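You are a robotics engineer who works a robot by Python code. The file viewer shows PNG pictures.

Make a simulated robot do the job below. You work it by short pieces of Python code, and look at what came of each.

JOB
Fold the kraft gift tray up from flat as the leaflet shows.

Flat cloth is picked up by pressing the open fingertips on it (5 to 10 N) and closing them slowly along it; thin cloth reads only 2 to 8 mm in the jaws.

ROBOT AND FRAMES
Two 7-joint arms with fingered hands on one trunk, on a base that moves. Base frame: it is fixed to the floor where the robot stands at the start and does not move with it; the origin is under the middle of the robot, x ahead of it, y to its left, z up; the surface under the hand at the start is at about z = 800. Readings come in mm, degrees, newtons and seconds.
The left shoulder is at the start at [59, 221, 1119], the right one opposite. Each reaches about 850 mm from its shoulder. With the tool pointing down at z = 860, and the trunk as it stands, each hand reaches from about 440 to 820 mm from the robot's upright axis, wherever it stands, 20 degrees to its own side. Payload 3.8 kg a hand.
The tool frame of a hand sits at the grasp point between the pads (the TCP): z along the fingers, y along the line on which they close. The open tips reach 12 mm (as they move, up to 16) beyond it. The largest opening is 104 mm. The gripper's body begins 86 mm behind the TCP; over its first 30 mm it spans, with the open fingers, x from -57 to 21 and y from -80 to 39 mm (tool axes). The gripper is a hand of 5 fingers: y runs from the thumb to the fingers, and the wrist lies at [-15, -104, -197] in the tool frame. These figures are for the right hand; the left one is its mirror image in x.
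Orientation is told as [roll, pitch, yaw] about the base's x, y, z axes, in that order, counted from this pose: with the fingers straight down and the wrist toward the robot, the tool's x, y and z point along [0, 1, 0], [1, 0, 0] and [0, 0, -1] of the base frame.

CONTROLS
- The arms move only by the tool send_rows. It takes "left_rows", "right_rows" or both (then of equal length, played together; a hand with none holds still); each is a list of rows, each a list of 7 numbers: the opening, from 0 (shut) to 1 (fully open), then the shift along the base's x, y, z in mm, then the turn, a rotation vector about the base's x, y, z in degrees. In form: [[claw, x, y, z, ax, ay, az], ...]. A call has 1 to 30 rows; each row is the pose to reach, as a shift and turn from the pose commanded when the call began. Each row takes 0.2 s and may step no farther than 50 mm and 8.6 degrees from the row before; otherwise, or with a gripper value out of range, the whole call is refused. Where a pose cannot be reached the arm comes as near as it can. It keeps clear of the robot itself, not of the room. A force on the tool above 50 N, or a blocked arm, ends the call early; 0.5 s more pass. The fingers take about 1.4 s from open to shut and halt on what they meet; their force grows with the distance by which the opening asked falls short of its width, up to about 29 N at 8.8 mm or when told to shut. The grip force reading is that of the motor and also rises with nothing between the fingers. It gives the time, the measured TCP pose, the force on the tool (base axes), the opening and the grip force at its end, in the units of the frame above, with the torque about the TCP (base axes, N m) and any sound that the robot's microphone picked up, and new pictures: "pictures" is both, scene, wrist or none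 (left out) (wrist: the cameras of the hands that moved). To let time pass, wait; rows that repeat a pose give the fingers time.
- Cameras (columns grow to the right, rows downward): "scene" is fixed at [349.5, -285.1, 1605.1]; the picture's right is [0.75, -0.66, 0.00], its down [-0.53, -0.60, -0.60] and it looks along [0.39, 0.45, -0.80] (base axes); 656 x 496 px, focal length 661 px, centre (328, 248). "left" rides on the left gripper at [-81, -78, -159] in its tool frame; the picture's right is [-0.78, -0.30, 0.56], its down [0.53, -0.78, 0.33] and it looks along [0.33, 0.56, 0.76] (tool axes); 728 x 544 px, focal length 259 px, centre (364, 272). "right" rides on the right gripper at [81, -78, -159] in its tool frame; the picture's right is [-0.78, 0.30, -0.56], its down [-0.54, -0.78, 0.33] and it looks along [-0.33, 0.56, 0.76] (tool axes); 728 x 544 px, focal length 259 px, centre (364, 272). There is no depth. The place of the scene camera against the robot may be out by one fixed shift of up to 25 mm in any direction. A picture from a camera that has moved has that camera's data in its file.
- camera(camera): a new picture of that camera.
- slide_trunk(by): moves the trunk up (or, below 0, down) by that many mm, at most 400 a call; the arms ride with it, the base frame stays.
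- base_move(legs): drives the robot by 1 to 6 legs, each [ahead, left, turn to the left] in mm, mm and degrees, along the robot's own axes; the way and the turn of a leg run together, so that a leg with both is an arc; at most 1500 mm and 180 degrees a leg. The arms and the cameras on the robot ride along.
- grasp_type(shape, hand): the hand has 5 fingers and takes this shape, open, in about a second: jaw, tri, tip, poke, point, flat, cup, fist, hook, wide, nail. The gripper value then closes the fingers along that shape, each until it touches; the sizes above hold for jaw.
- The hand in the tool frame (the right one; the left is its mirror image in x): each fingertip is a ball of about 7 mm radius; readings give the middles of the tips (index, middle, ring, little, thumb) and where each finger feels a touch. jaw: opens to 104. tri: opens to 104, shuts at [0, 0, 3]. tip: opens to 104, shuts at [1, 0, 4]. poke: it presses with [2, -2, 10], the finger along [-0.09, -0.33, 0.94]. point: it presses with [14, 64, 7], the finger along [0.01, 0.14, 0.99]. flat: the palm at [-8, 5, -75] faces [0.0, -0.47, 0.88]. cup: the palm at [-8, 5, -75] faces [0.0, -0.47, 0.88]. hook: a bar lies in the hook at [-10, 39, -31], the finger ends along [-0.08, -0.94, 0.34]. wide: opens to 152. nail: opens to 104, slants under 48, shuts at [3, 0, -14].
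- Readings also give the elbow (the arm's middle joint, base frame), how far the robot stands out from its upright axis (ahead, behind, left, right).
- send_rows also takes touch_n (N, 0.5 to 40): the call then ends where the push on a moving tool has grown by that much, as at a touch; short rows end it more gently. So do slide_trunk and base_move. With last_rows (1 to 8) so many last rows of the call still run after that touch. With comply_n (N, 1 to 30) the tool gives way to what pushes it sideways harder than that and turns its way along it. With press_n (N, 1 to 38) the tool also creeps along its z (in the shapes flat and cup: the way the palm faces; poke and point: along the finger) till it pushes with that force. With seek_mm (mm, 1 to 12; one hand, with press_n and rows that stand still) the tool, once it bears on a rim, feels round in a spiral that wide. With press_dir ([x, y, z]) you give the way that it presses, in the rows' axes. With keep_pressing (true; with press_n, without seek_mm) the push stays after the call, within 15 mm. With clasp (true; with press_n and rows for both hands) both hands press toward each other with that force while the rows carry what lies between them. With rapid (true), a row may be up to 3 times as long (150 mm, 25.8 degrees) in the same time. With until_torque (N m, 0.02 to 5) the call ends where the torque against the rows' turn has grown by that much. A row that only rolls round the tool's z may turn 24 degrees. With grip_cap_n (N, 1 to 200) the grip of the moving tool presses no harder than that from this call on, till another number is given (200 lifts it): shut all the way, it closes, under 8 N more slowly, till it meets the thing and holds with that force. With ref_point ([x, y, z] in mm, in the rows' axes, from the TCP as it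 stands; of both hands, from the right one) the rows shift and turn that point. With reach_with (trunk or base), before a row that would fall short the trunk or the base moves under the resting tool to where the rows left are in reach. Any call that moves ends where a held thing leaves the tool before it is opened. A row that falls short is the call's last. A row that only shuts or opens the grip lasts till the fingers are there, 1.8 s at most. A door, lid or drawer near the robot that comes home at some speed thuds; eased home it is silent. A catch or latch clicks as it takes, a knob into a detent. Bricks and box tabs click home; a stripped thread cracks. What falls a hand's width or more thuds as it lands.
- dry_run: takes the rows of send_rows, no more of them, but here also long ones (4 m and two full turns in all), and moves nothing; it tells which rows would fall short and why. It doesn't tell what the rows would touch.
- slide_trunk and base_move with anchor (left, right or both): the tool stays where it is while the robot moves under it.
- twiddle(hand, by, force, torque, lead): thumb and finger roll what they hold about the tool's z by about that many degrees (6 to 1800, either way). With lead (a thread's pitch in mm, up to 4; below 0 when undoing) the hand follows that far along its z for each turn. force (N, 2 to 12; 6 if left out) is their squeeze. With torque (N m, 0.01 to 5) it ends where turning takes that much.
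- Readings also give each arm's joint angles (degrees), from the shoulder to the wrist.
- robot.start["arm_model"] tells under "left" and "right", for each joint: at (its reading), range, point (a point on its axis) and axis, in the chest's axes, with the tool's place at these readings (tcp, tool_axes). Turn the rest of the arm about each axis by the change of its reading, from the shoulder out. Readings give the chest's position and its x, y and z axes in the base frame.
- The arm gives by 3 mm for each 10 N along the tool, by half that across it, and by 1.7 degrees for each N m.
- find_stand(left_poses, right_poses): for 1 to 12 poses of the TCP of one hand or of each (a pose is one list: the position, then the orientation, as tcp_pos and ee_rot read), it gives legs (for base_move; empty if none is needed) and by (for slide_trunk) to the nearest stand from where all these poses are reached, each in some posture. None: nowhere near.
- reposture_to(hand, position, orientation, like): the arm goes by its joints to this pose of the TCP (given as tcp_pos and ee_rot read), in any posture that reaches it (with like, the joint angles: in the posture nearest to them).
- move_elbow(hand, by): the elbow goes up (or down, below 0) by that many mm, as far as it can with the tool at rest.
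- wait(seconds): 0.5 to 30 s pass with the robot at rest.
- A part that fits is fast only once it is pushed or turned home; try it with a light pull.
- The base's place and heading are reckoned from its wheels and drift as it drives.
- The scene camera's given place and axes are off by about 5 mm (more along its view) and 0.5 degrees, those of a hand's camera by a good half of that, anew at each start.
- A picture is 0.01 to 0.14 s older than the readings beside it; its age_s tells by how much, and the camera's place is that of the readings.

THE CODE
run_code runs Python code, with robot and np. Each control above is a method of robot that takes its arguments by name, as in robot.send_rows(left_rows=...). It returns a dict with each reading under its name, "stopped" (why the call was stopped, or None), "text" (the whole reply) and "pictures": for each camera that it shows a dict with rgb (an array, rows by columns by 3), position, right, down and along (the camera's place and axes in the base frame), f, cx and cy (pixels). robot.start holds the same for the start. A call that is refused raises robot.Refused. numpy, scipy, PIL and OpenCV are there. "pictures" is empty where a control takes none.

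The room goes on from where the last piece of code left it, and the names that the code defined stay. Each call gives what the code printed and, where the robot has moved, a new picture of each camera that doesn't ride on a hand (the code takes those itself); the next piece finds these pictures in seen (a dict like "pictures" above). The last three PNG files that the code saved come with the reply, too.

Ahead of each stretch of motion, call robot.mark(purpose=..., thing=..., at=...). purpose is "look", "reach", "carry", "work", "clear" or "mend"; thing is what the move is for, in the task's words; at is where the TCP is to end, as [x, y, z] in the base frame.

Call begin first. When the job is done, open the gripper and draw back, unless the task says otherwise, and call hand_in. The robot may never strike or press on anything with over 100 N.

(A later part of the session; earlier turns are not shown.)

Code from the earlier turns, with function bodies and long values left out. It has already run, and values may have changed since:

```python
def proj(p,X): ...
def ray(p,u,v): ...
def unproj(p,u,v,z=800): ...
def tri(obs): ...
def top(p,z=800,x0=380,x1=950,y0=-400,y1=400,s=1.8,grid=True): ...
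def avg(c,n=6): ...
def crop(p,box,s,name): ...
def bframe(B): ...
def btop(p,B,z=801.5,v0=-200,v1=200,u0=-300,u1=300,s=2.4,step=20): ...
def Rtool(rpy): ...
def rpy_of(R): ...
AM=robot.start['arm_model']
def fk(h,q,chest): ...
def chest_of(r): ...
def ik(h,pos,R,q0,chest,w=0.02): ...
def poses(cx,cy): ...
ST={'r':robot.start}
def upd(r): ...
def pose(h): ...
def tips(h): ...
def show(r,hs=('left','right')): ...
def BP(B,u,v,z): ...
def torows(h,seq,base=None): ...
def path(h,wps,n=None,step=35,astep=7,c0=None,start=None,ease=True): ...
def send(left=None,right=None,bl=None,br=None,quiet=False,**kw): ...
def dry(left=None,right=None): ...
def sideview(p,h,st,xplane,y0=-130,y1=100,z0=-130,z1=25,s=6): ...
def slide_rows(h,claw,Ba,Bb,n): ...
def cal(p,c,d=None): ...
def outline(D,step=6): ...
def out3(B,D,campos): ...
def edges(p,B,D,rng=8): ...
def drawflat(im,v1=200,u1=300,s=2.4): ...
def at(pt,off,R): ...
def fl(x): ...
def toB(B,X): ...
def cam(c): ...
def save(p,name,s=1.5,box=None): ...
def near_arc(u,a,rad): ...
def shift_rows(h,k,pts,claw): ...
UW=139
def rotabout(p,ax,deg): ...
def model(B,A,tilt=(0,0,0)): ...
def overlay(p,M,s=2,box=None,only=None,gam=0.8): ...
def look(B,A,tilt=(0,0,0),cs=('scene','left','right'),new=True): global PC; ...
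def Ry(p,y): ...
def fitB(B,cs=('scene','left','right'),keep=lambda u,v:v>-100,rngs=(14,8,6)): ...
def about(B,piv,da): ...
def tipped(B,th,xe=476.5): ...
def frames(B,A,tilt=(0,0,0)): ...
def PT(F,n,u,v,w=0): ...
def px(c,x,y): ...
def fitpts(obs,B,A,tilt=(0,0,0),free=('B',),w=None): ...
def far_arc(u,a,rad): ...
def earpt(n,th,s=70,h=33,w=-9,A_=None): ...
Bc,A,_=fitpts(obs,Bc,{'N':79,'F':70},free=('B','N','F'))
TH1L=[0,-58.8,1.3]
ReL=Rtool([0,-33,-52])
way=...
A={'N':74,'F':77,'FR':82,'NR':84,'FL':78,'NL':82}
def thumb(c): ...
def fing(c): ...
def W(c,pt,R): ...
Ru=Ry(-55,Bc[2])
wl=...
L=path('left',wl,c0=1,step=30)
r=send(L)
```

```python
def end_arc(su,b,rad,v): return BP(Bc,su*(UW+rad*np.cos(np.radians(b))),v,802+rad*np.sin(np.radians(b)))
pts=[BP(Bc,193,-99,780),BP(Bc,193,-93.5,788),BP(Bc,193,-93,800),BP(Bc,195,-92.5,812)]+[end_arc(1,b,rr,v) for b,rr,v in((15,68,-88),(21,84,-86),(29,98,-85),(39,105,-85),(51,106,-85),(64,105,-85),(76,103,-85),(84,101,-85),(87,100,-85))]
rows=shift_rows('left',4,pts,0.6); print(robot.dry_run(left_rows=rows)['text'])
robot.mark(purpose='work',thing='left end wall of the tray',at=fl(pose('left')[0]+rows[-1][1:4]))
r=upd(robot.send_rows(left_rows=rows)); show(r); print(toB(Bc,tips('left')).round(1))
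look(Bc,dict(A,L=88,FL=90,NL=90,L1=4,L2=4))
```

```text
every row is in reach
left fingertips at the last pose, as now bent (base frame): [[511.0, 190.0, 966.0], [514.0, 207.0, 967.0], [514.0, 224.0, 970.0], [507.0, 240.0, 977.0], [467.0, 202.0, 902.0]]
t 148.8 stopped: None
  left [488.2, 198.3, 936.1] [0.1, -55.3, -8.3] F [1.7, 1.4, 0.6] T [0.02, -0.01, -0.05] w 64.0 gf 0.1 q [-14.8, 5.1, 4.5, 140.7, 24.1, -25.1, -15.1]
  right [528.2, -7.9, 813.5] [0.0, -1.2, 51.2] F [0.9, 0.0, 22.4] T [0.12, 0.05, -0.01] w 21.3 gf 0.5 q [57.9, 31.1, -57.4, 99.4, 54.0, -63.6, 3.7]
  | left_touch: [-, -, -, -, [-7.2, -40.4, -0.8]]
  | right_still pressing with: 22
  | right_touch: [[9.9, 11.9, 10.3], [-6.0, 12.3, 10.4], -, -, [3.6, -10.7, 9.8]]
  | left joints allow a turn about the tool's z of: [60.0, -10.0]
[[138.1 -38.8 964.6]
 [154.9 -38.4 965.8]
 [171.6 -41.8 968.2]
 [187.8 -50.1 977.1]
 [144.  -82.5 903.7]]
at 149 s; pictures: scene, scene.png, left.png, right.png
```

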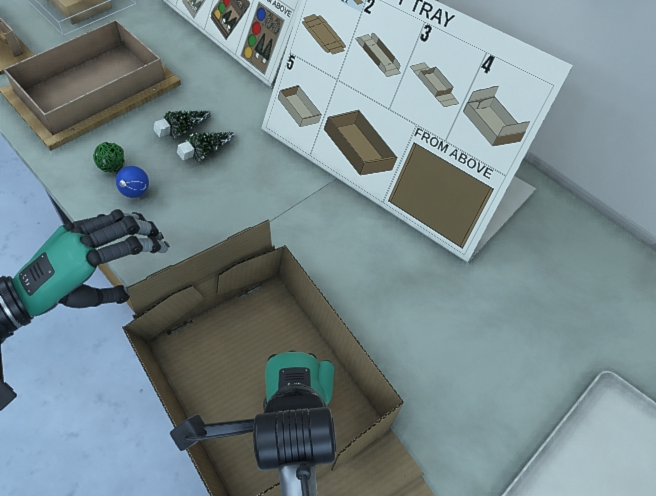

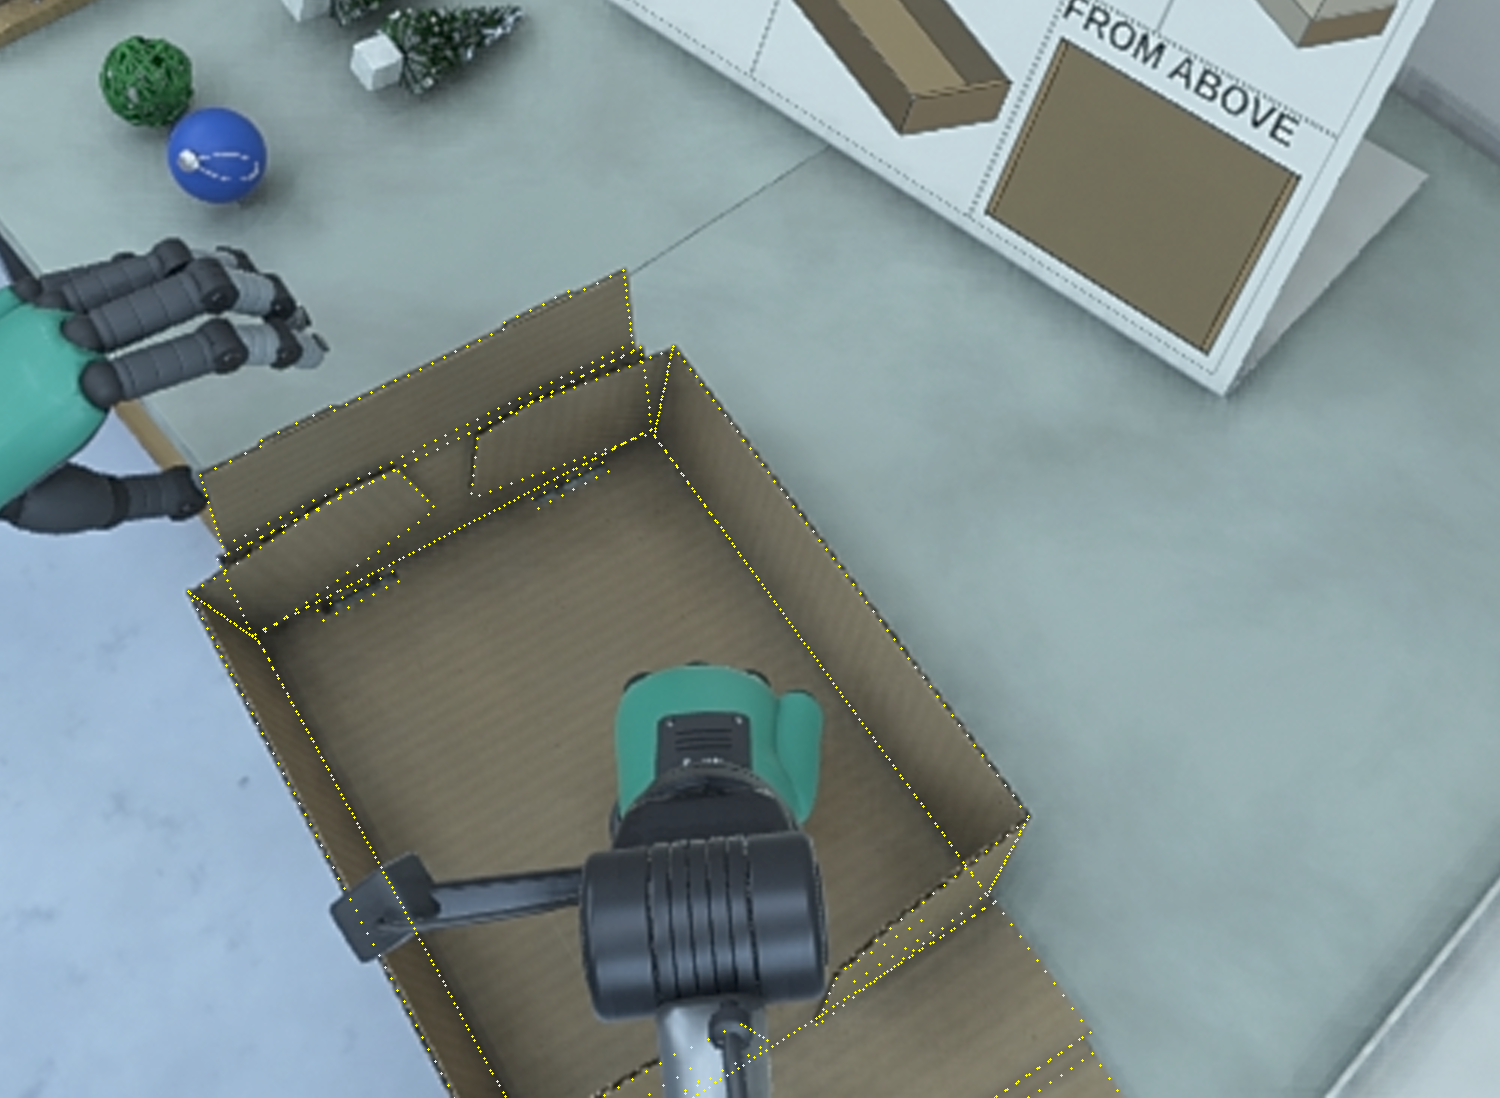

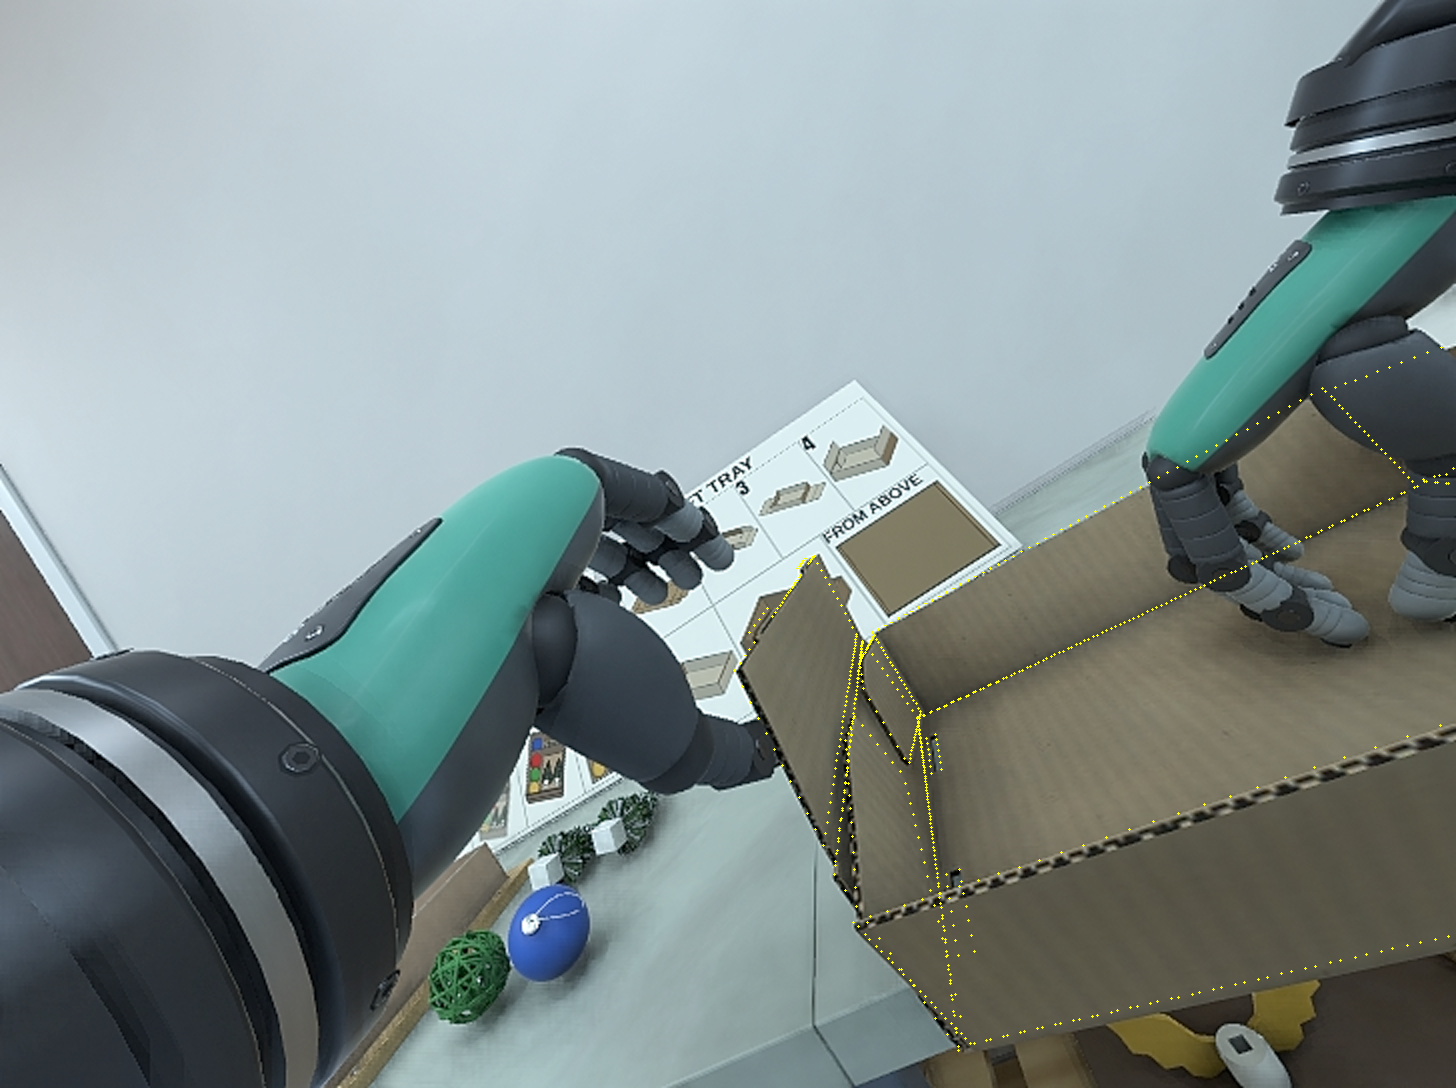

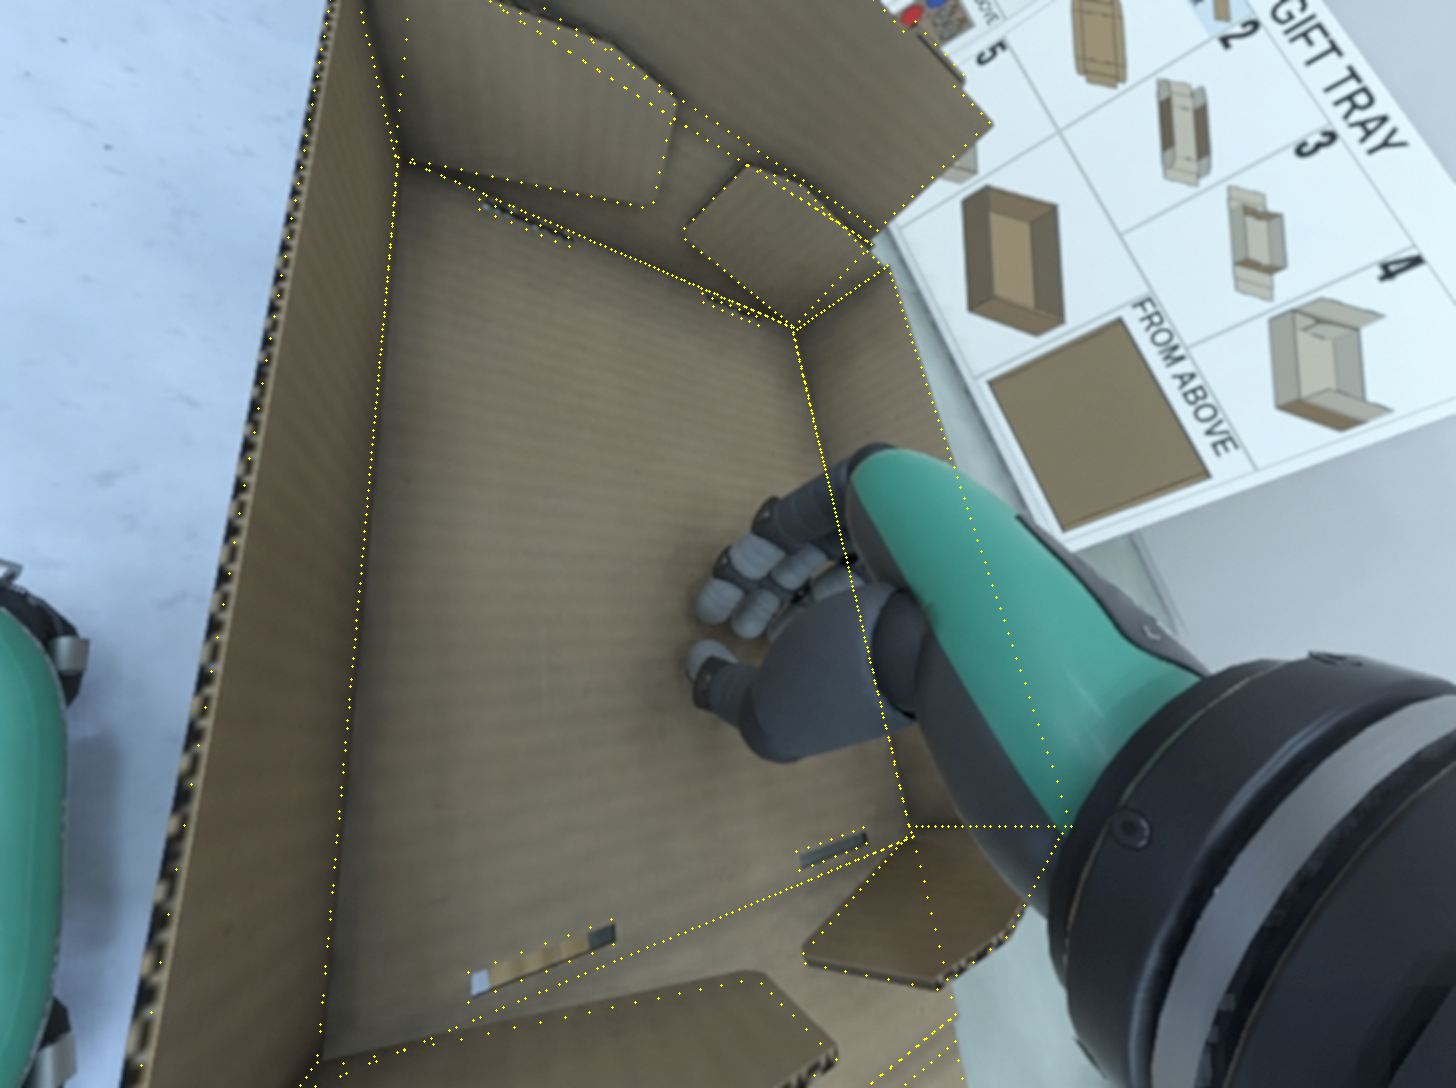

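```python
A2=dict(A); A2.update(L=88,L1=4,L2=4,FL=90,NL=90)
look(Bc,A2)
show(ST['r'])
print(ST['r']['text'])
```

```text
t 148.8 stopped: None
  left [488.2, 198.3, 936.1] [0.1, -55.3, -8.3] F [1.7, 1.4, 0.6] T [0.02, -0.01, -0.05] w 64.0 gf 0.1 q [-14.8, 5.1, 4.5, 140.7, 24.1, -25.1, -15.1]
  right [528.2, -7.9, 813.5] [0.0, -1.2, 51.2] F [0.9, 0.0, 22.4] T [0.12, 0.05, -0.01] w 21.3 gf 0.5 q [57.9, 31.1, -57.4, 99.4, 54.0, -63.6, 3.7]
  | left_touch: [-, -, -, -, [-7.2, -40.4, -0.8]]
  | right_still pressing with: 22
  | right_touch: [[9.9, 11.9, 10.3], [-6.0, 12.3, 10.4], -, -, [3.6, -10.7, 9.8]]
  | left joints allow a turn about the tool's z of: [60.0, -10.0]
time: 148.8
left_tcp_pos: [488.2, 198.3, 936.1]
left_ee_rot: [0.1, -55.3, -8.3]
left_force: [1.7, 1.4, 0.6]
left_wrist_torque: [0.02, -0.01, -0.05]
left_grip_width: 64.0
left_finger_force: 0.1
left_shape: jaw
left_fingertips: [[-6.2, 37.5, 4.0], [10.6, 38.7, 3.8], [27.3, 38.8, -0.3], [43.6, 41.4, -12.1], [0.0, -37.5, 2.8]]
left_touch: [-, -, -, -, [-7.2, -40.4, -0.8]]
left_joint angles: [-14.8, 5.1, 4.5, 140.7, 24.1, -25.1, -15.1]
left_elbow: [-38.0, 252.4, 843.0]
right_tcp_pos: [528.2, -7.9, 813.5]
right_ee_rot: [0.0, -1.2, 51.2]
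right_force: [0.9, 0.0, 22.4]
right_still pressing with: 22
right_wrist_torque: [0.12, 0.05, -0.01]
right_grip_width: 21.3
right_finger_force: 0.5
right_shape: jaw
right_fingertips: [[6.2, 13.6, 1.5], [-11.0, 16.6, 2.3], [-26.8, 19.4, 1.1], [-42.0, 21.1, -11.3], [-0.2, -8.9, 0.3]]
right_touch: [[9.9, 11.9, 10.3], [-6.0, 12.3, 10.4], -, -, [3.6, -10.7, 9.8]]
right_joint angles: [57.9, 31.1, -57.4, 99.4, 54.0, -63.6, 3.7]
right_elbow: [262.9, -350.0, 957.5]
left joints allow a turn about the tool's z of: [60.0, -10.0]
trunk travel left (down, up): [-202.0, 254.0]
robot x, y, heading: [0.7, -2.9, -0.1]
stands out: [597.0, 316.0, 300.0, 427.0]
chest position: [17.4, -0.5, 1127.1]
chest axes: [[0.9858, 0.0, -0.1681], [0.0, 1.0, -0.0002], [0.1681, 0.0002, 0.9858]]
at 149 s; pictures: scene.png, left.png, right.png
```

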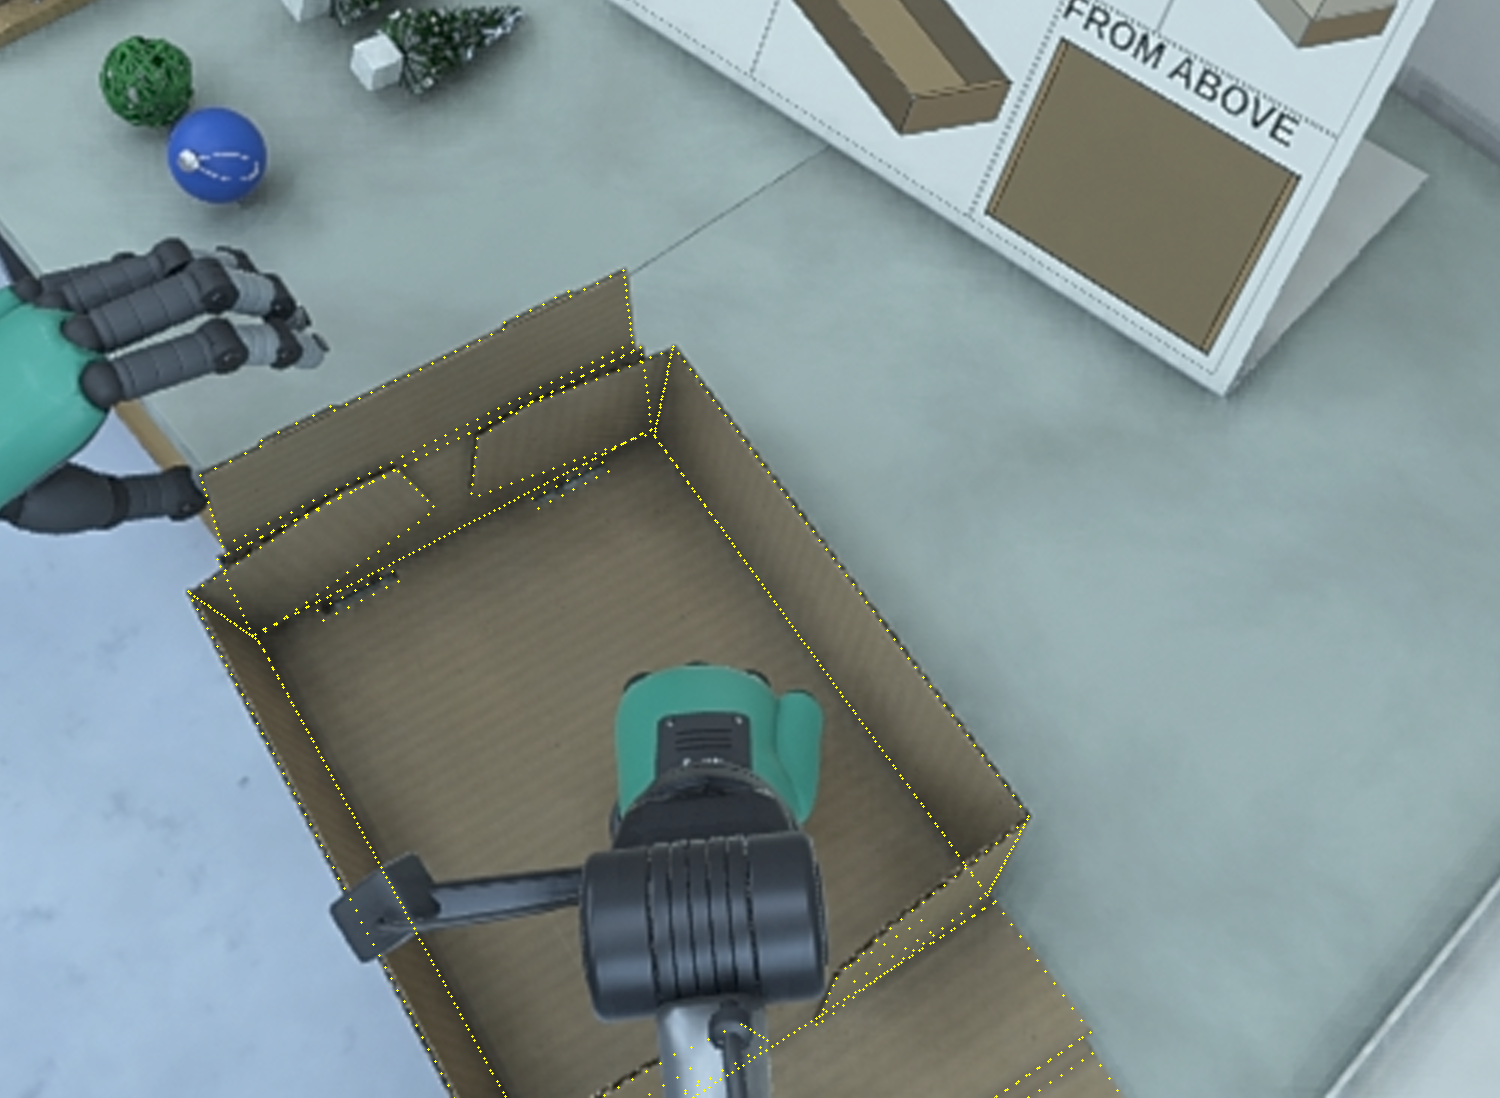

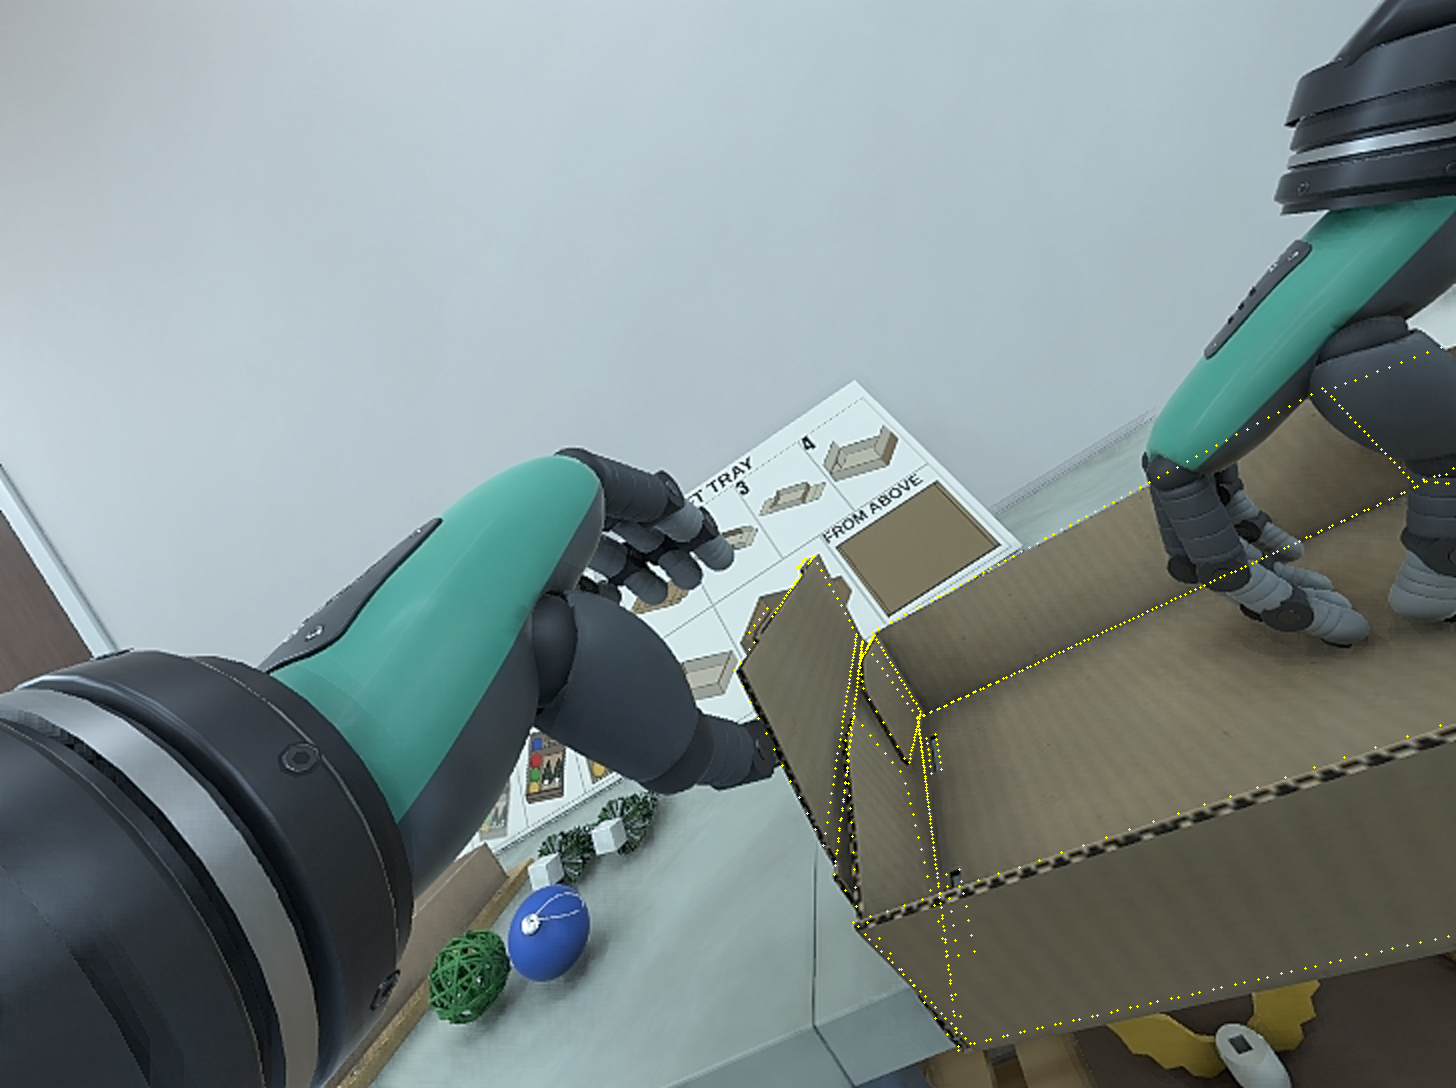

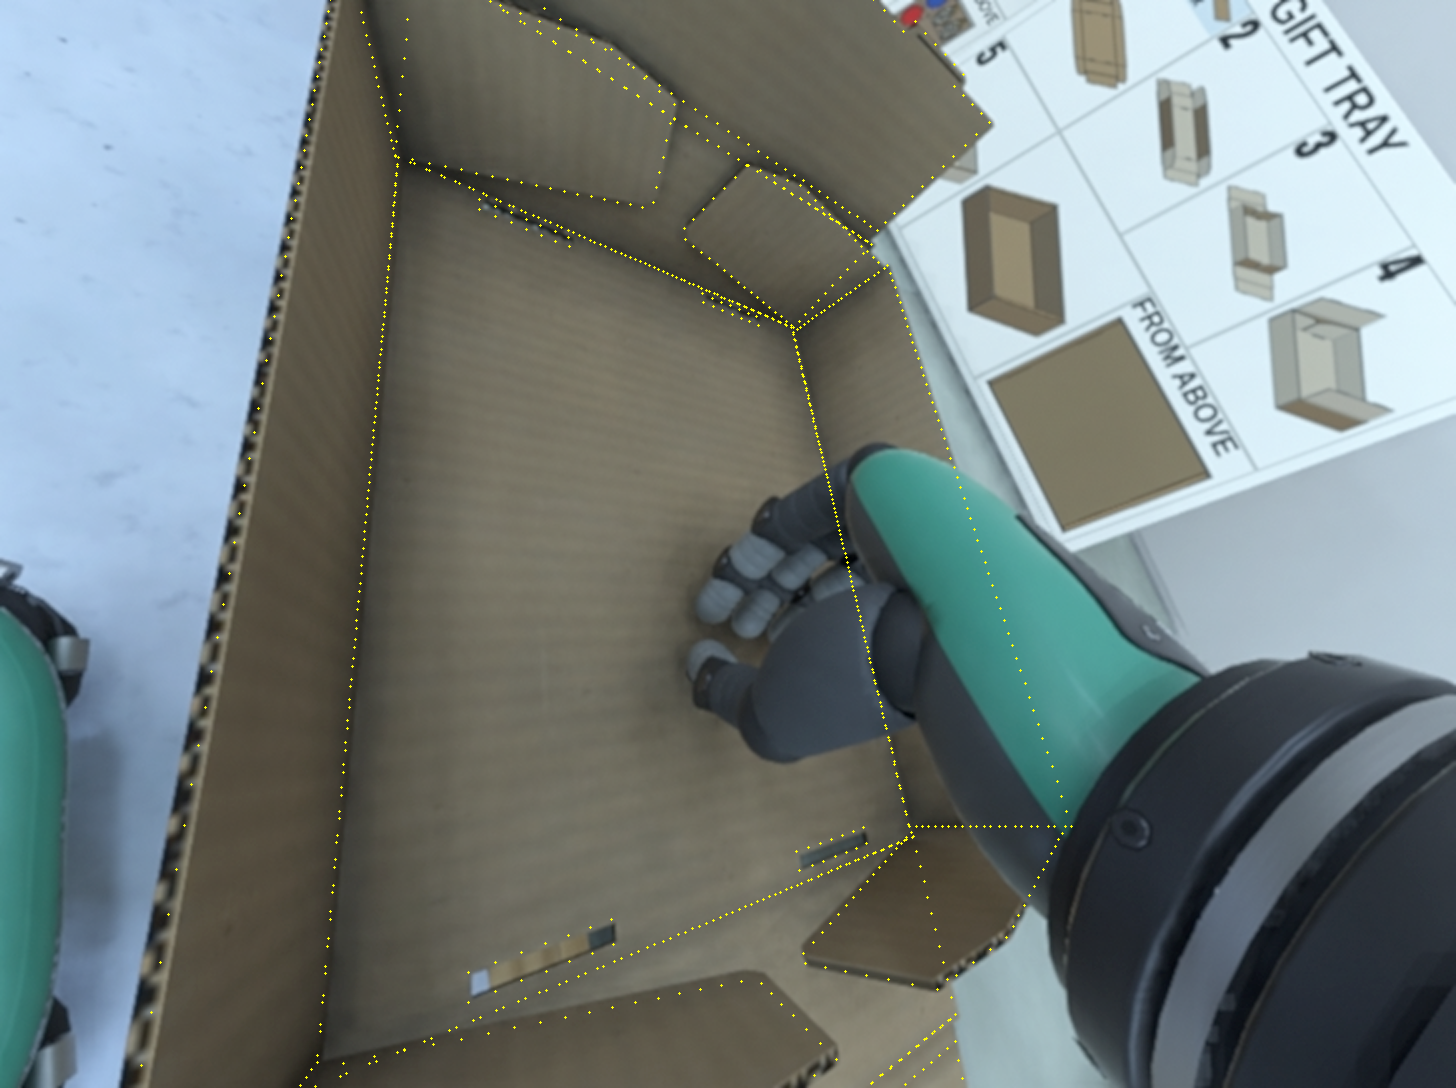

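```python
def G(su,s,z,v,pitch,yrel,c):
    """pose with the index tip centre at (s inward of end crease, z over card, v)"""
    R=Ry(pitch,Bc[2]-su*yrel)
    off=[-su*6.0,7+52*c,3.7]
    return (c,at(BP(Bc,su*(UW-s),v,802+z),off,R),R)
def arcpt(b,r): return (-r*np.cos(np.radians(b)),r*np.sin(np.radians(b)))
def overpt(th,rho,off=8):
    t=np.radians(th); h2=np.array([7*np.sin(t/2),63+7*np.cos(t/2)])
    return h2+rho*np.array([np.sin(t),np.cos(t)])+off*np.array([-np.cos(t),np.sin(t)])
def thumb_sz(su,w):
    c,p,R=w; t=toB(Bc,p+R@np.array(thumb(c))); return np.round([UW-su*t[0],t[2]-802,t[1]],0)
def chk(h,wps,q0=None,su=None):
    q=np.array(ST['r'][h+'_joint angles'],float) if q0 is None else np.array(q0,float); ch=chest_of(ST['r'])
    for w in wps:
        q,e,a=ik(h,w[1],w[2],q,ch)
        el=fk(h,q,ch)[2][3]
        print(np.round(w[1]),round(w[0],2),'q',np.round(q),'err %.1f %.1f'%(e,a),'elbow',np.round(el),'thumb',thumb_sz(su,w) if su else '')
    return q
print(AM['right']['range'],AM['left']['range'])
su=-1
liftR=[G(su,-160,-20,-88,-50,60,1),G(su,-116,-16,-80,-50,60,1),G(su,*arcpt(10,113),-78,-50,60,1),G(su,*arcpt(28,112),-72,-46,65,1),G(su,*arcpt(46,111),-58,-40,72,.95),G(su,*arcpt(64,110),-36,-35,82,.9),G(su,*arcpt(78,110),-18,-33,88,.88),G(su,*overpt(8,40),-12,-33,90,.85)]
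rollR=[G(su,*overpt(30,40),-12,-33,90,.75),G(su,*overpt(60,40),-12,-33,90,.6),G(su,*overpt(90,40),-12,-30,90,.46),G(su,*overpt(120,38),-12,-16,90,.38),G(su,*overpt(150,36),-12,-6,90,.26),G(su,*overpt(180,36),-12,0,90,.09)]
chk('right',[(0.4,BP(Bc,-60,0,900),Ry(-5,Bc[2]+60)),(0.8,BP(Bc,-200,-60,900),Ry(-25,Bc[2]+60))]+liftR+rollR,su=su)
```

```text
[[-66.0, 170.0], [-23.0, 147.0], [-147.0, 147.0], [2.0, 144.0], [-164.0, 164.0], [-115.0, 115.0], [-172.0, 172.0]] [[-66.0, 170.0], [-23.0, 147.0], [-147.0, 147.0], [2.0, 144.0], [-164.0, 164.0], [-115.0, 115.0], [-172.0, 172.0]]
[520. -13. 900.] 0.4 q [ 62.  34. -52. 108.  59. -69.   7.] err 0.0 0.0 elbow [ 270. -367.  981.] thumb [ 55.  93. -14.]
[ 440. -142.  900.] 0.8 q [  5.  43.   2. 133.  72. -58. -23.] err 0.0 0.0 elbow [  67. -421.  905.] thumb [-98.  75. -82.]
[ 377. -272.  739.] 1 q [-13.  11.  30.  98. 108. -79. -96.] err 0.0 0.0 elbow [ -29. -291.  849.] thumb [-230. -110. -122.]
[ 391. -229.  743.] 1 q [-13.   8.  26. 103. 104. -74. -94.] err 0.0 0.0 elbow [ -29. -273.  845.] thumb [-186. -106. -114.]
[ 394. -225.  779.] 1 q [-14.   8.  26. 109. 104. -73. -88.] err 0.0 0.0 elbow [ -33. -276.  847.] thumb [-181.  -70. -112.]
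[ 403. -218.  815.] 1 q [-11.  14.  25. 114. 101. -74. -78.] err 0.0 0.0 elbow [ -16. -304.  848.] thumb [-177.  -32. -102.]
[ 424. -202.  848.] 0.95 q [ -2.  22.  19. 115.  97. -77. -67.] err 0.0 0.0 elbow [  30. -339.  853.] thumb [-162.    8.  -80.]
[ 458. -179.  873.] 0.9 q [ 14.  27.   9. 107.  95. -83. -62.] err 0.0 0.0 elbow [ 105. -358.  865.] thumb [-137.   38.  -43.]
[ 484. -158.  884.] 0.88 q [ 25.  27.   2. 100.  94. -87. -62.] err 0.0 0.0 elbow [ 155. -353.  877.] thumb [-113.   51.  -15.]
[ 495. -137.  888.] 0.85 q [ 29.  25.  -1.  97.  93. -87. -62.] err 0.0 0.0 elbow [ 173. -344.  880.] thumb [-89.  56.  -6.]
[ 499. -116.  888.] 0.75 q [ 30.  23.  -4.  98.  91. -86. -61.] err 0.0 0.0 elbow [ 178. -335.  879.] thumb [-63.  59.  -6.]
[502. -90. 880.] 0.6 q [ 30.  21.  -6.  97.  88. -83. -60.] err 0.0 0.0 elbow [ 181. -323.  875.] thumb [-31.  55.  -6.]
[505. -74. 866.] 0.46 q [ 31.  20. -10.  97.  85. -82. -59.] err 0.0 0.0 elbow [ 185. -318.  875.] thumb [-10.  46.  -6.]
[505. -74. 853.] 0.38 q [ 37.  22. -17.  98.  75. -85. -51.] err 0.0 0.0 elbow [ 206. -323.  890.] thumb [-9. 41. -6.]
[504. -79. 841.] 0.26 q [ 41.  23. -22.  98.  68. -89. -47.] err 0.0 0.0 elbow [ 221. -324.  900.] thumb [-10.  34.  -6.]
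[503. -87. 833.] 0.09 q [ 43.  23. -25.  97.  65. -91. -45.] err 0.0 0.0 elbow [ 228. -325.  906.] thumb [-9. 28. -6.]
at 149 s; pictures: none, as the robot has not moved
```

```python
RL=Ry(-55,Bc[2])
L1=path('left',[W(.6,BP(Bc,175,-83,899),RL),W(.6,BP(Bc,205,-84,893),RL),W(.6,BP(Bc,238,-85,893),RL),W(.58,BP(Bc,246,-82,920),Ry(-50,Bc[2]-3)),
   (.4,BP(Bc,185,-35,972),Ry(-28,Bc[2]-24)),(.22,BP(Bc,80,0,935),Ry(-5,Bc[2]-50)),(.22,BP(Bc,55,2,870),Ry(0,Bc[2]-55)),(.22,BP(Bc,55,2,820),Ry(0,Bc[2]-55))],step=26,astep=6,c0=.6)
pr,Rr=pose('right'); br=(pr-np.array([0,0,15.]),Rr)
nw=6
R1=path('right',[(.25,BP(Bc,-55,3,875),Ry(-2,Bc[2]+60)),(.5,BP(Bc,-115,-22,922),Ry(-12,Bc[2]+60)),(.85,BP(Bc,-225,-70,900),Ry(-28,Bc[2]+60)),G(-1,-165,35,-88,-46,60,1),liftR[0]],n=len(L1)-nw,c0=.22,start=br)
R1=[(.22,br[0],br[1])]*nw+R1
print(len(L1),len(R1))
for a,b in zip(L1,R1): print(np.round(toB(Bc,a[1])),round(a[0],2),'|',np.round(toB(Bc,b[1])),round(b[0],2),thumb_sz(-1,b))
rl=torows('left',L1); rr=torows('right',R1,br)
print(np.round(np.linalg.norm(np.diff(np.array(rr)[:,1:4],axis=0),axis=1)))
print(robot.dry_run(left_rows=rl,right_rows=rr)['text'])
```

```text
21 21
[159. -63. 934.] 0.6 | [-54.   7. 798.] 0.22 [69. -6. -3.]
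[176. -63. 932.] 0.6 | [-54.   7. 798.] 0.22 [69. -6. -3.]
[196. -64. 927.] 0.6 | [-54.   7. 798.] 0.22 [69. -6. -3.]
[220. -65. 926.] 0.6 | [-54.   7. 798.] 0.22 [69. -6. -3.]
[240. -64. 928.] 0.6 | [-54.   7. 798.] 0.22 [69. -6. -3.]
[244. -59. 952.] 0.57 | [-54.   7. 798.] 0.22 [69. -6. -3.]
[239. -54. 960.] 0.53 | [-54.   7. 822.] 0.23 [69. 18. -3.]
[225. -48. 966.] 0.49 | [-54.   5. 849.] 0.24 [68. 44. -5.]
[208. -43. 970.] 0.45 | [-55.   3. 875.] 0.25 [66. 70. -7.]
[189. -36. 972.] 0.41 | [-72.  -5. 901.] 0.36 [ 45.  94. -18.]
[170. -29. 971.] 0.37 | [-107.  -19.  921.] 0.47 [  5. 110. -34.]
[146. -21. 966.] 0.33 | [-141.  -34.  920.] 0.59 [-33. 105. -52.]
[122. -12. 958.] 0.3 | [-180.  -52.  913.] 0.71 [-76.  92. -72.]
[100.  -5. 949.] 0.26 | [-218.  -67.  902.] 0.83 [-117.   75.  -90.]
[ 83.  -1. 938.] 0.23 | [-255.  -80.  888.] 0.88 [-154.   55. -102.]
[ 70.   1. 922.] 0.22 | [-294.  -91.  865.] 0.92 [-192.   28. -113.]
[ 60.   2. 897.] 0.22 | [-325.  -99.  838.] 0.95 [-222.   -3. -121.]
[ 55.   2. 873.] 0.22 | [-342. -104.  811.] 0.98 [-238.  -33. -124.]
[ 55.   2. 853.] 0.22 | [-345. -105.  787.] 1.0 [-239.  -60. -124.]
[ 55.   2. 835.] 0.22 | [-343. -104.  761.] 1.0 [-236.  -87. -123.]
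[ 55.   2. 820.] 0.22 | [-337. -103.  739.] 1.0 [-230. -110. -122.]
[ 0.  0.  0.  0.  0. 24. 27. 26. 32. 43. 38. 43. 42. 42. 46. 42. 32. 25.
 25. 23.]
right hand would fall short: row 18, 19, 20, 21 (row 18: joint 3, 5 at its end (1 is at the shoulder); short by 18.0 mm and 2.0 degrees; another posture of the arm reaches the last pose; with reach_with the robot looks for a place from which the rows are in reach)
left fingertips at the last pose, as now bent (base frame): [[550.0, 65.0, 817.0], [565.0, 72.0, 817.0], [580.0, 79.0, 820.0], [595.0, 84.0, 832.0], [521.0, 136.0, 818.0]]
right fingertips at the last pose, as now bent (base frame): [[376.0, -261.0, 749.0], [390.0, -270.0, 751.0], [404.0, -279.0, 754.0], [410.0, -295.0, 764.0], [371.0, -277.0, 733.0]]
at 149 s; pictures: scene
```

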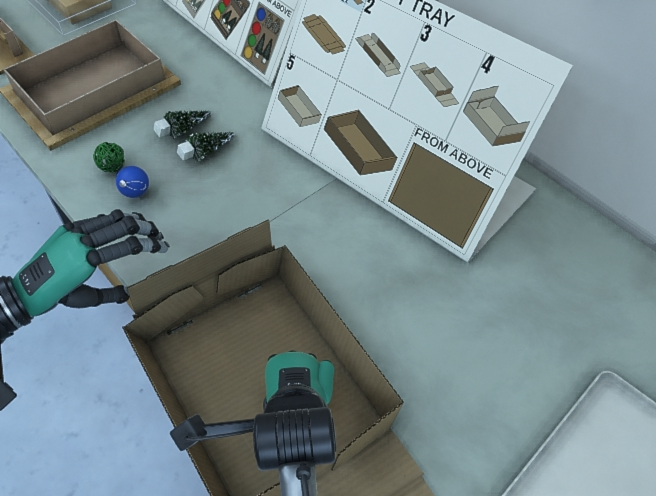

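```python
def tryR(p,y,ym=60,xm=-70,c=1):
    w=[(.25,BP(Bc,-55,3,875),Ry(-2,Bc[2]+60)),(.5,BP(Bc,-115,-22,922),Ry(-12,Bc[2]+(60+ym)/2)),(.85,BP(Bc,-225,xm,900),Ry(p*0.56,Bc[2]+ym)),G(-1,-165,35,-88,p+4,y,c),G(-1,-160,-20,-88,p,y,c)]
    s=path('right',w,n=15,c0=.22,start=br)
    l=[G(su,-116,-16,-80,p,y,c),G(su,*arcpt(10,113),-78,p,y,c),G(su,*arcpt(28,112),-72,p+2,y+(90-y)*.17,c),G(su,*arcpt(46,111),-58,(p-33)/2,y+(90-y)*.4,.95),G(su,*arcpt(64,110),-36,-35,y+(90-y)*.73,.9)]+liftR[6:]+rollR
    t=robot.dry_run(right_rows=torows('right',s+l,br))['text']
    print(p,y,ym,xm,t.split('\n')[0])
for p,y,ym,xm in [(-50,60,60,-70),(-50,45,50,-70),(-50,30,40,-70),(-50,75,70,-70),(-50,90,80,-70),(-40,60,60,-70),(-40,45,50,-70),(-40,80,70,-70),(-50,60,60,-30),(-50,60,80,-30)]:
    tryR(p,y,ym,xm)
```

```text
-50 60 60 -70 right hand would fall short: row 12, 13, 14, 15, 16, 17, 18, 19, 20, 21, 22, 23, 24, 25, 26 (row 12: joint 3, 5 at its end (1 is at the shoulder); short by 18.0 mm and 2.0 degrees; another posture of the arm reaches the last pose; with reach_with the robot looks for a place from which the rows are in reach)
-50 45 50 -70 every row is in reach
-50 30 40 -70 right hand would fall short: row 8, 9, 10, 11, 12, 20, 21, 22, 23, 24, 25, 26, 27, 28 (row 8: joint 4 at its end (1 is at the shoulder); short by 5.0 mm and 1.0 degrees; another posture of the arm reaches the last pose; with reach_with the robot looks for a place from which the rows are in reach)
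-50 75 70 -70 right hand would fall short: row 11, 12, 13, 14, 15, 16, 17, 18, 19, 20, 21, 22, 23, 24, 25, 26 (row 11: joint 3, 5 at its end (1 is at the shoulder); short by 7.0 mm and 1.0 degrees; another posture of the arm reaches the last pose; with reach_with the robot looks for a place from which the rows are in reach)
-50 90 80 -70 every row is in reach
-40 60 60 -70 right hand would fall short: row 14, 15, 16, 17, 18, 19, 20, 21, 22, 23, 24, 25, 26 (row 14: joint 3, 5 at its end (1 is at the shoulder); short by 26.0 mm and 2.0 degrees; another posture of the arm reaches the last pose; with reach_with the robot looks for a place from which the rows are in reach)
-40 45 50 -70 every row is in reach
-40 80 70 -70 right hand would fall short: row 13, 14, 15, 16, 17, 18, 19, 20, 21, 22, 23, 24, 25 (row 13: joint 3, 5 at its end (1 is at the shoulder); short by 23.0 mm and 3.0 degrees; another posture of the arm reaches the last pose; with reach_with the robot looks for a place from which the rows are in reach)
-50 60 60 -30 every row is in reach
-50 60 80 -30 every row is in reach
at 149 s; pictures: scene
```

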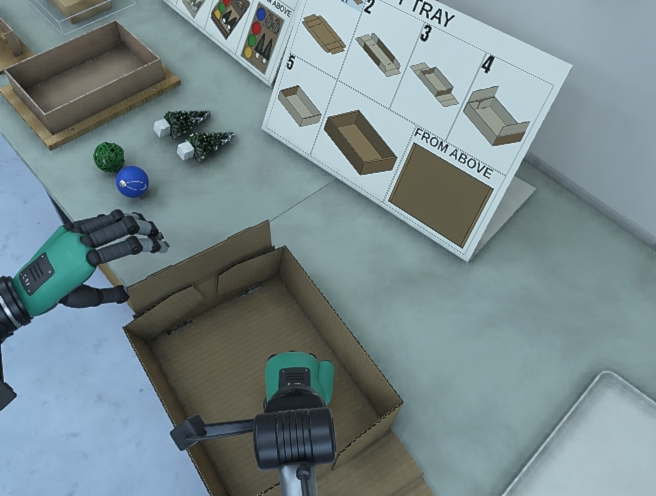

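```python
for p in (-50,-45):
  for y in (42,48,54,60):
    for ym,xm in ((50,-50),(55,-30),(60,-40)):
        tryR(p,y,ym,xm)
```

```text
-50 42 50 -50 every row is in reach
-50 42 55 -30 right hand would fall short: row 12, 13, 14, 15, 16, 17, 18, 19, 20, 21, 22, 23, 24, 25, 26 (row 12: joint 3, 5 at its end (1 is at the shoulder); short by 26.0 mm and 4.0 degrees; another posture of the arm reaches the last pose; with reach_with the robot looks for a place from which the rows are in reach)
-50 42 60 -40 right hand would fall short: row 12, 13, 14, 15, 16, 17, 18, 19, 20, 21, 22, 23, 24, 25, 26 (row 12: joint 3, 5 at its end (1 is at the shoulder); short by 22.0 mm and 4.0 degrees; another posture of the arm reaches the last pose; with reach_with the robot looks for a place from which the rows are in reach)
-50 48 50 -50 every row is in reach
-50 48 55 -30 right hand would fall short: row 12, 13, 14, 15, 16, 17, 18, 19, 20, 21, 22, 23, 24, 25, 26 (row 12: joint 3, 5 at its end (1 is at the shoulder); short by 22.0 mm and 3.0 degrees; another posture of the arm reaches the last pose; with reach_with the robot looks for a place from which the rows are in reach)
-50 48 60 -40 right hand would fall short: row 12, 13, 14, 15, 16, 17, 18, 19, 20, 21, 22, 23, 24, 25, 26 (row 12: joint 3, 5 at its end (1 is at the shoulder); short by 20.0 mm and 3.0 degrees; another posture of the arm reaches the last pose; with reach_with the robot looks for a place from which the rows are in reach)
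-50 54 50 -50 every row is in reach
-50 54 55 -30 right hand would fall short: row 12, 13, 14, 15, 16, 17, 18, 19, 20, 21, 22, 23, 24, 25, 26 (row 12: joint 3, 5 at its end (1 is at the shoulder); short by 20.0 mm and 2.0 degrees; another posture of the arm reaches the last pose; with reach_with the robot looks for a place from which the rows are in reach)
-50 54 60 -40 right hand would fall short: row 12, 13, 14, 15, 16, 17, 18, 19, 20, 21, 22, 23, 24, 25, 26 (row 12: joint 3, 5 at its end (1 is at the shoulder); short by 19.0 mm and 2.0 degrees; another posture of the arm reaches the last pose; with reach_with the robot looks for a place from which the rows are in reach)
-50 60 50 -50 every row is in reach
-50 60 55 -30 right hand would fall short: row 12, 13, 14, 15, 16, 17, 18, 19, 20, 21, 22, 23, 24, 25, 26 (row 12: joint 3, 5 at its end (1 is at the shoulder); short by 22.0 mm and 3.0 degrees; another posture of the arm reaches the last pose; with reach_with the robot looks for a place from which the rows are in reach)
-50 60 60 -40 right hand would fall short: row 12, 13, 14, 15, 16, 17, 18, 19, 20, 21, 22, 23, 24, 25, 26 (row 12: joint 3, 5 at its end (1 is at the shoulder); short by 21.0 mm and 3.0 degrees; another posture of the arm reaches the last pose; with reach_with the robot looks for a place from which the rows are in reach)
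-45 42 50 -50 every row is in reach
-45 42 55 -30 right hand would fall short: row 13, 14, 15, 16, 17, 18, 19, 20, 21, 22, 23, 24, 25, 26 (row 13: joint 3, 5 at its end (1 is at the shoulder); short by 24.0 mm and 3.0 degrees; another posture of the arm reaches the last pose; with reach_with the robot looks for a place from which the rows are in reach)
-45 42 60 -40 right hand would fall short: row 13, 14, 15, 16, 17, 18, 19, 20, 21, 22, 23, 24, 25, 26 (row 13: joint 3, 5 at its end (1 is at the shoulder); short by 24.0 mm and 3.0 degrees; another posture of the arm reaches the last pose; with reach_with the robot looks for a place from which the rows are in reach)
-45 48 50 -50 every row is in reach
-45 48 55 -30 right hand would fall short: row 13, 14, 15, 16, 17, 18, 19, 20, 21, 22, 23, 24, 25, 26 (row 13: joint 3, 5 at its end (1 is at the shoulder); short by 20.0 mm and 2.0 degrees; another posture of the arm reaches the last pose; with reach_with the robot looks for a place from which the rows are in reach)
-45 48 60 -40 right hand would fall short: row 13, 14, 15, 16, 17, 18, 19, 20, 21, 22, 23, 24, 25, 26 (row 13: joint 3, 5 at its end (1 is at the shoulder); short by 20.0 mm and 2.0 degrees; another posture of the arm reaches the last pose; with reach_with the robot looks for a place from which the rows are in reach)
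-45 54 50 -50 every row is in reach
-45 54 55 -30 right hand would fall short: row 13, 14, 15, 16, 17, 18, 19, 20, 21, 22, 23, 24, 25, 26 (row 13: joint 3, 5 at its end (1 is at the shoulder); short by 19.0 mm and 2.0 degrees; another posture of the arm reaches the last pose; with reach_with the robot looks for a place from which the rows are in reach)
-45 54 60 -40 right hand would fall short: row 13, 14, 15, 16, 17, 18, 19, 20, 21, 22, 23, 24, 25, 26 (row 13: joint 3, 5 at its end (1 is at the shoulder); short by 19.0 mm and 2.0 degrees; another posture of the arm reaches the last pose; with reach_with the robot looks for a place from which the rows are in reach)
-45 60 50 -50 every row is in reach
-45 60 55 -30 right hand would fall short: row 13, 14, 15, 16, 17, 18, 19, 20, 21, 22, 23, 24, 25, 26 (row 13: joint 3, 5 at its end (1 is at the shoulder); short by 20.0 mm and 2.0 degrees; another posture of the arm reaches the last pose; with reach_with the robot looks for a place from which the rows are in reach)
-45 60 60 -40 right hand would fall short: row 13, 14, 15, 16, 17, 18, 19, 20, 21, 22, 23, 24, 25, 26 (row 13: joint 3, 5 at its end (1 is at the shoulder); short by 20.0 mm and 2.0 degrees; another posture of the arm reaches the last pose; with reach_with the robot looks for a place from which the rows are in reach)
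at 149 s; pictures: scene
```

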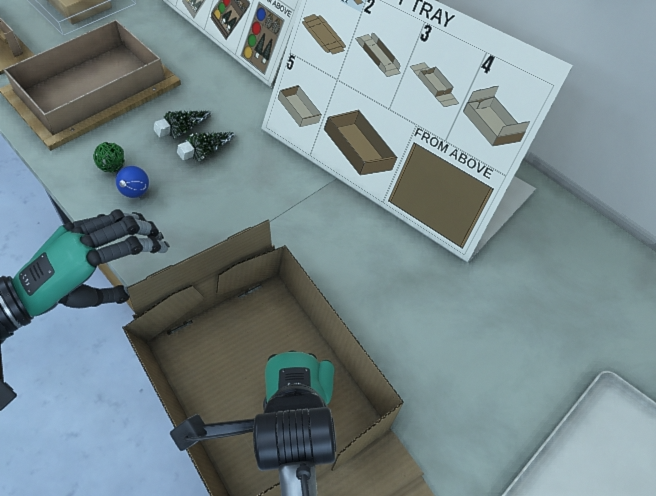

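```python
nw=7
R1=path('right',[(.25,BP(Bc,-55,3,875),Ry(-2,Bc[2]+60)),(.5,BP(Bc,-115,-22,922),Ry(-12,Bc[2]+55)),(.85,BP(Bc,-225,-50,900),Ry(-27,Bc[2]+50)),G(-1,-165,35,-88,-44,54,1)],n=len(L1)-nw,c0=.22,start=br)
R1=[(.22,br[0],br[1])]*nw+R1
rl=torows('left',L1); rr=torows('right',R1,br)
print(np.round(np.linalg.norm(np.diff(np.array(rr)[:,1:4],axis=0),axis=1)))
t=robot.dry_run(left_rows=rl,right_rows=rr)['text']; print(t)
if 'every row' in t:
    robot.mark(purpose='reach',thing='tray floor (left hand holds it) and right end wall',at=fl(L1[-1][1]))
    r=upd(robot.send_rows(left_rows=rl,right_rows=rr)); show(r)
    A3=dict(A); A3.update(L=50)
    look(Bc,A3)
```

```text
[ 0.  0.  0.  0.  0.  0. 23. 26. 26. 30. 42. 36. 41. 41. 36. 35. 33. 30.
 27. 22.]
every row is in reach
left fingertips at the last pose, as now bent (base frame): [[550.0, 65.0, 817.0], [565.0, 72.0, 817.0], [580.0, 79.0, 820.0], [595.0, 84.0, 832.0], [521.0, 136.0, 818.0]]
right fingertips at the last pose, as now bent (base frame): [[370.0, -266.0, 807.0], [384.0, -277.0, 809.0], [396.0, -287.0, 812.0], [402.0, -303.0, 823.0], [362.0, -283.0, 793.0]]
t 154.6 stopped: None
  left [539.2, 101.5, 821.0] [-0.2, 0.1, -63.5] F [0.1, -0.4, 0.1] T [-0.02, 0.01, 0.0] w 22.6 gf 0.0 q [52.4, 38.1, -44.5, 95.6, 70.9, -69.5, -25.8]
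  right [365.7, -278.5, 801.8] [0.1, -43.2, 45.3] F [0.4, 0.6, 0.0] T [0.01, -0.03, 0.02] w 97.6 gf 0.1 q [56.1, 99.0, -101.2, 117.1, 40.9, 42.5, 15.4]
  | left joints allow a turn about the tool's z of: [140.0, -110.0]
  | right joints allow a turn about the tool's z of: [80.0, -210.0]
at 158 s; pictures: scene, scene.png, left.png, right.png
```

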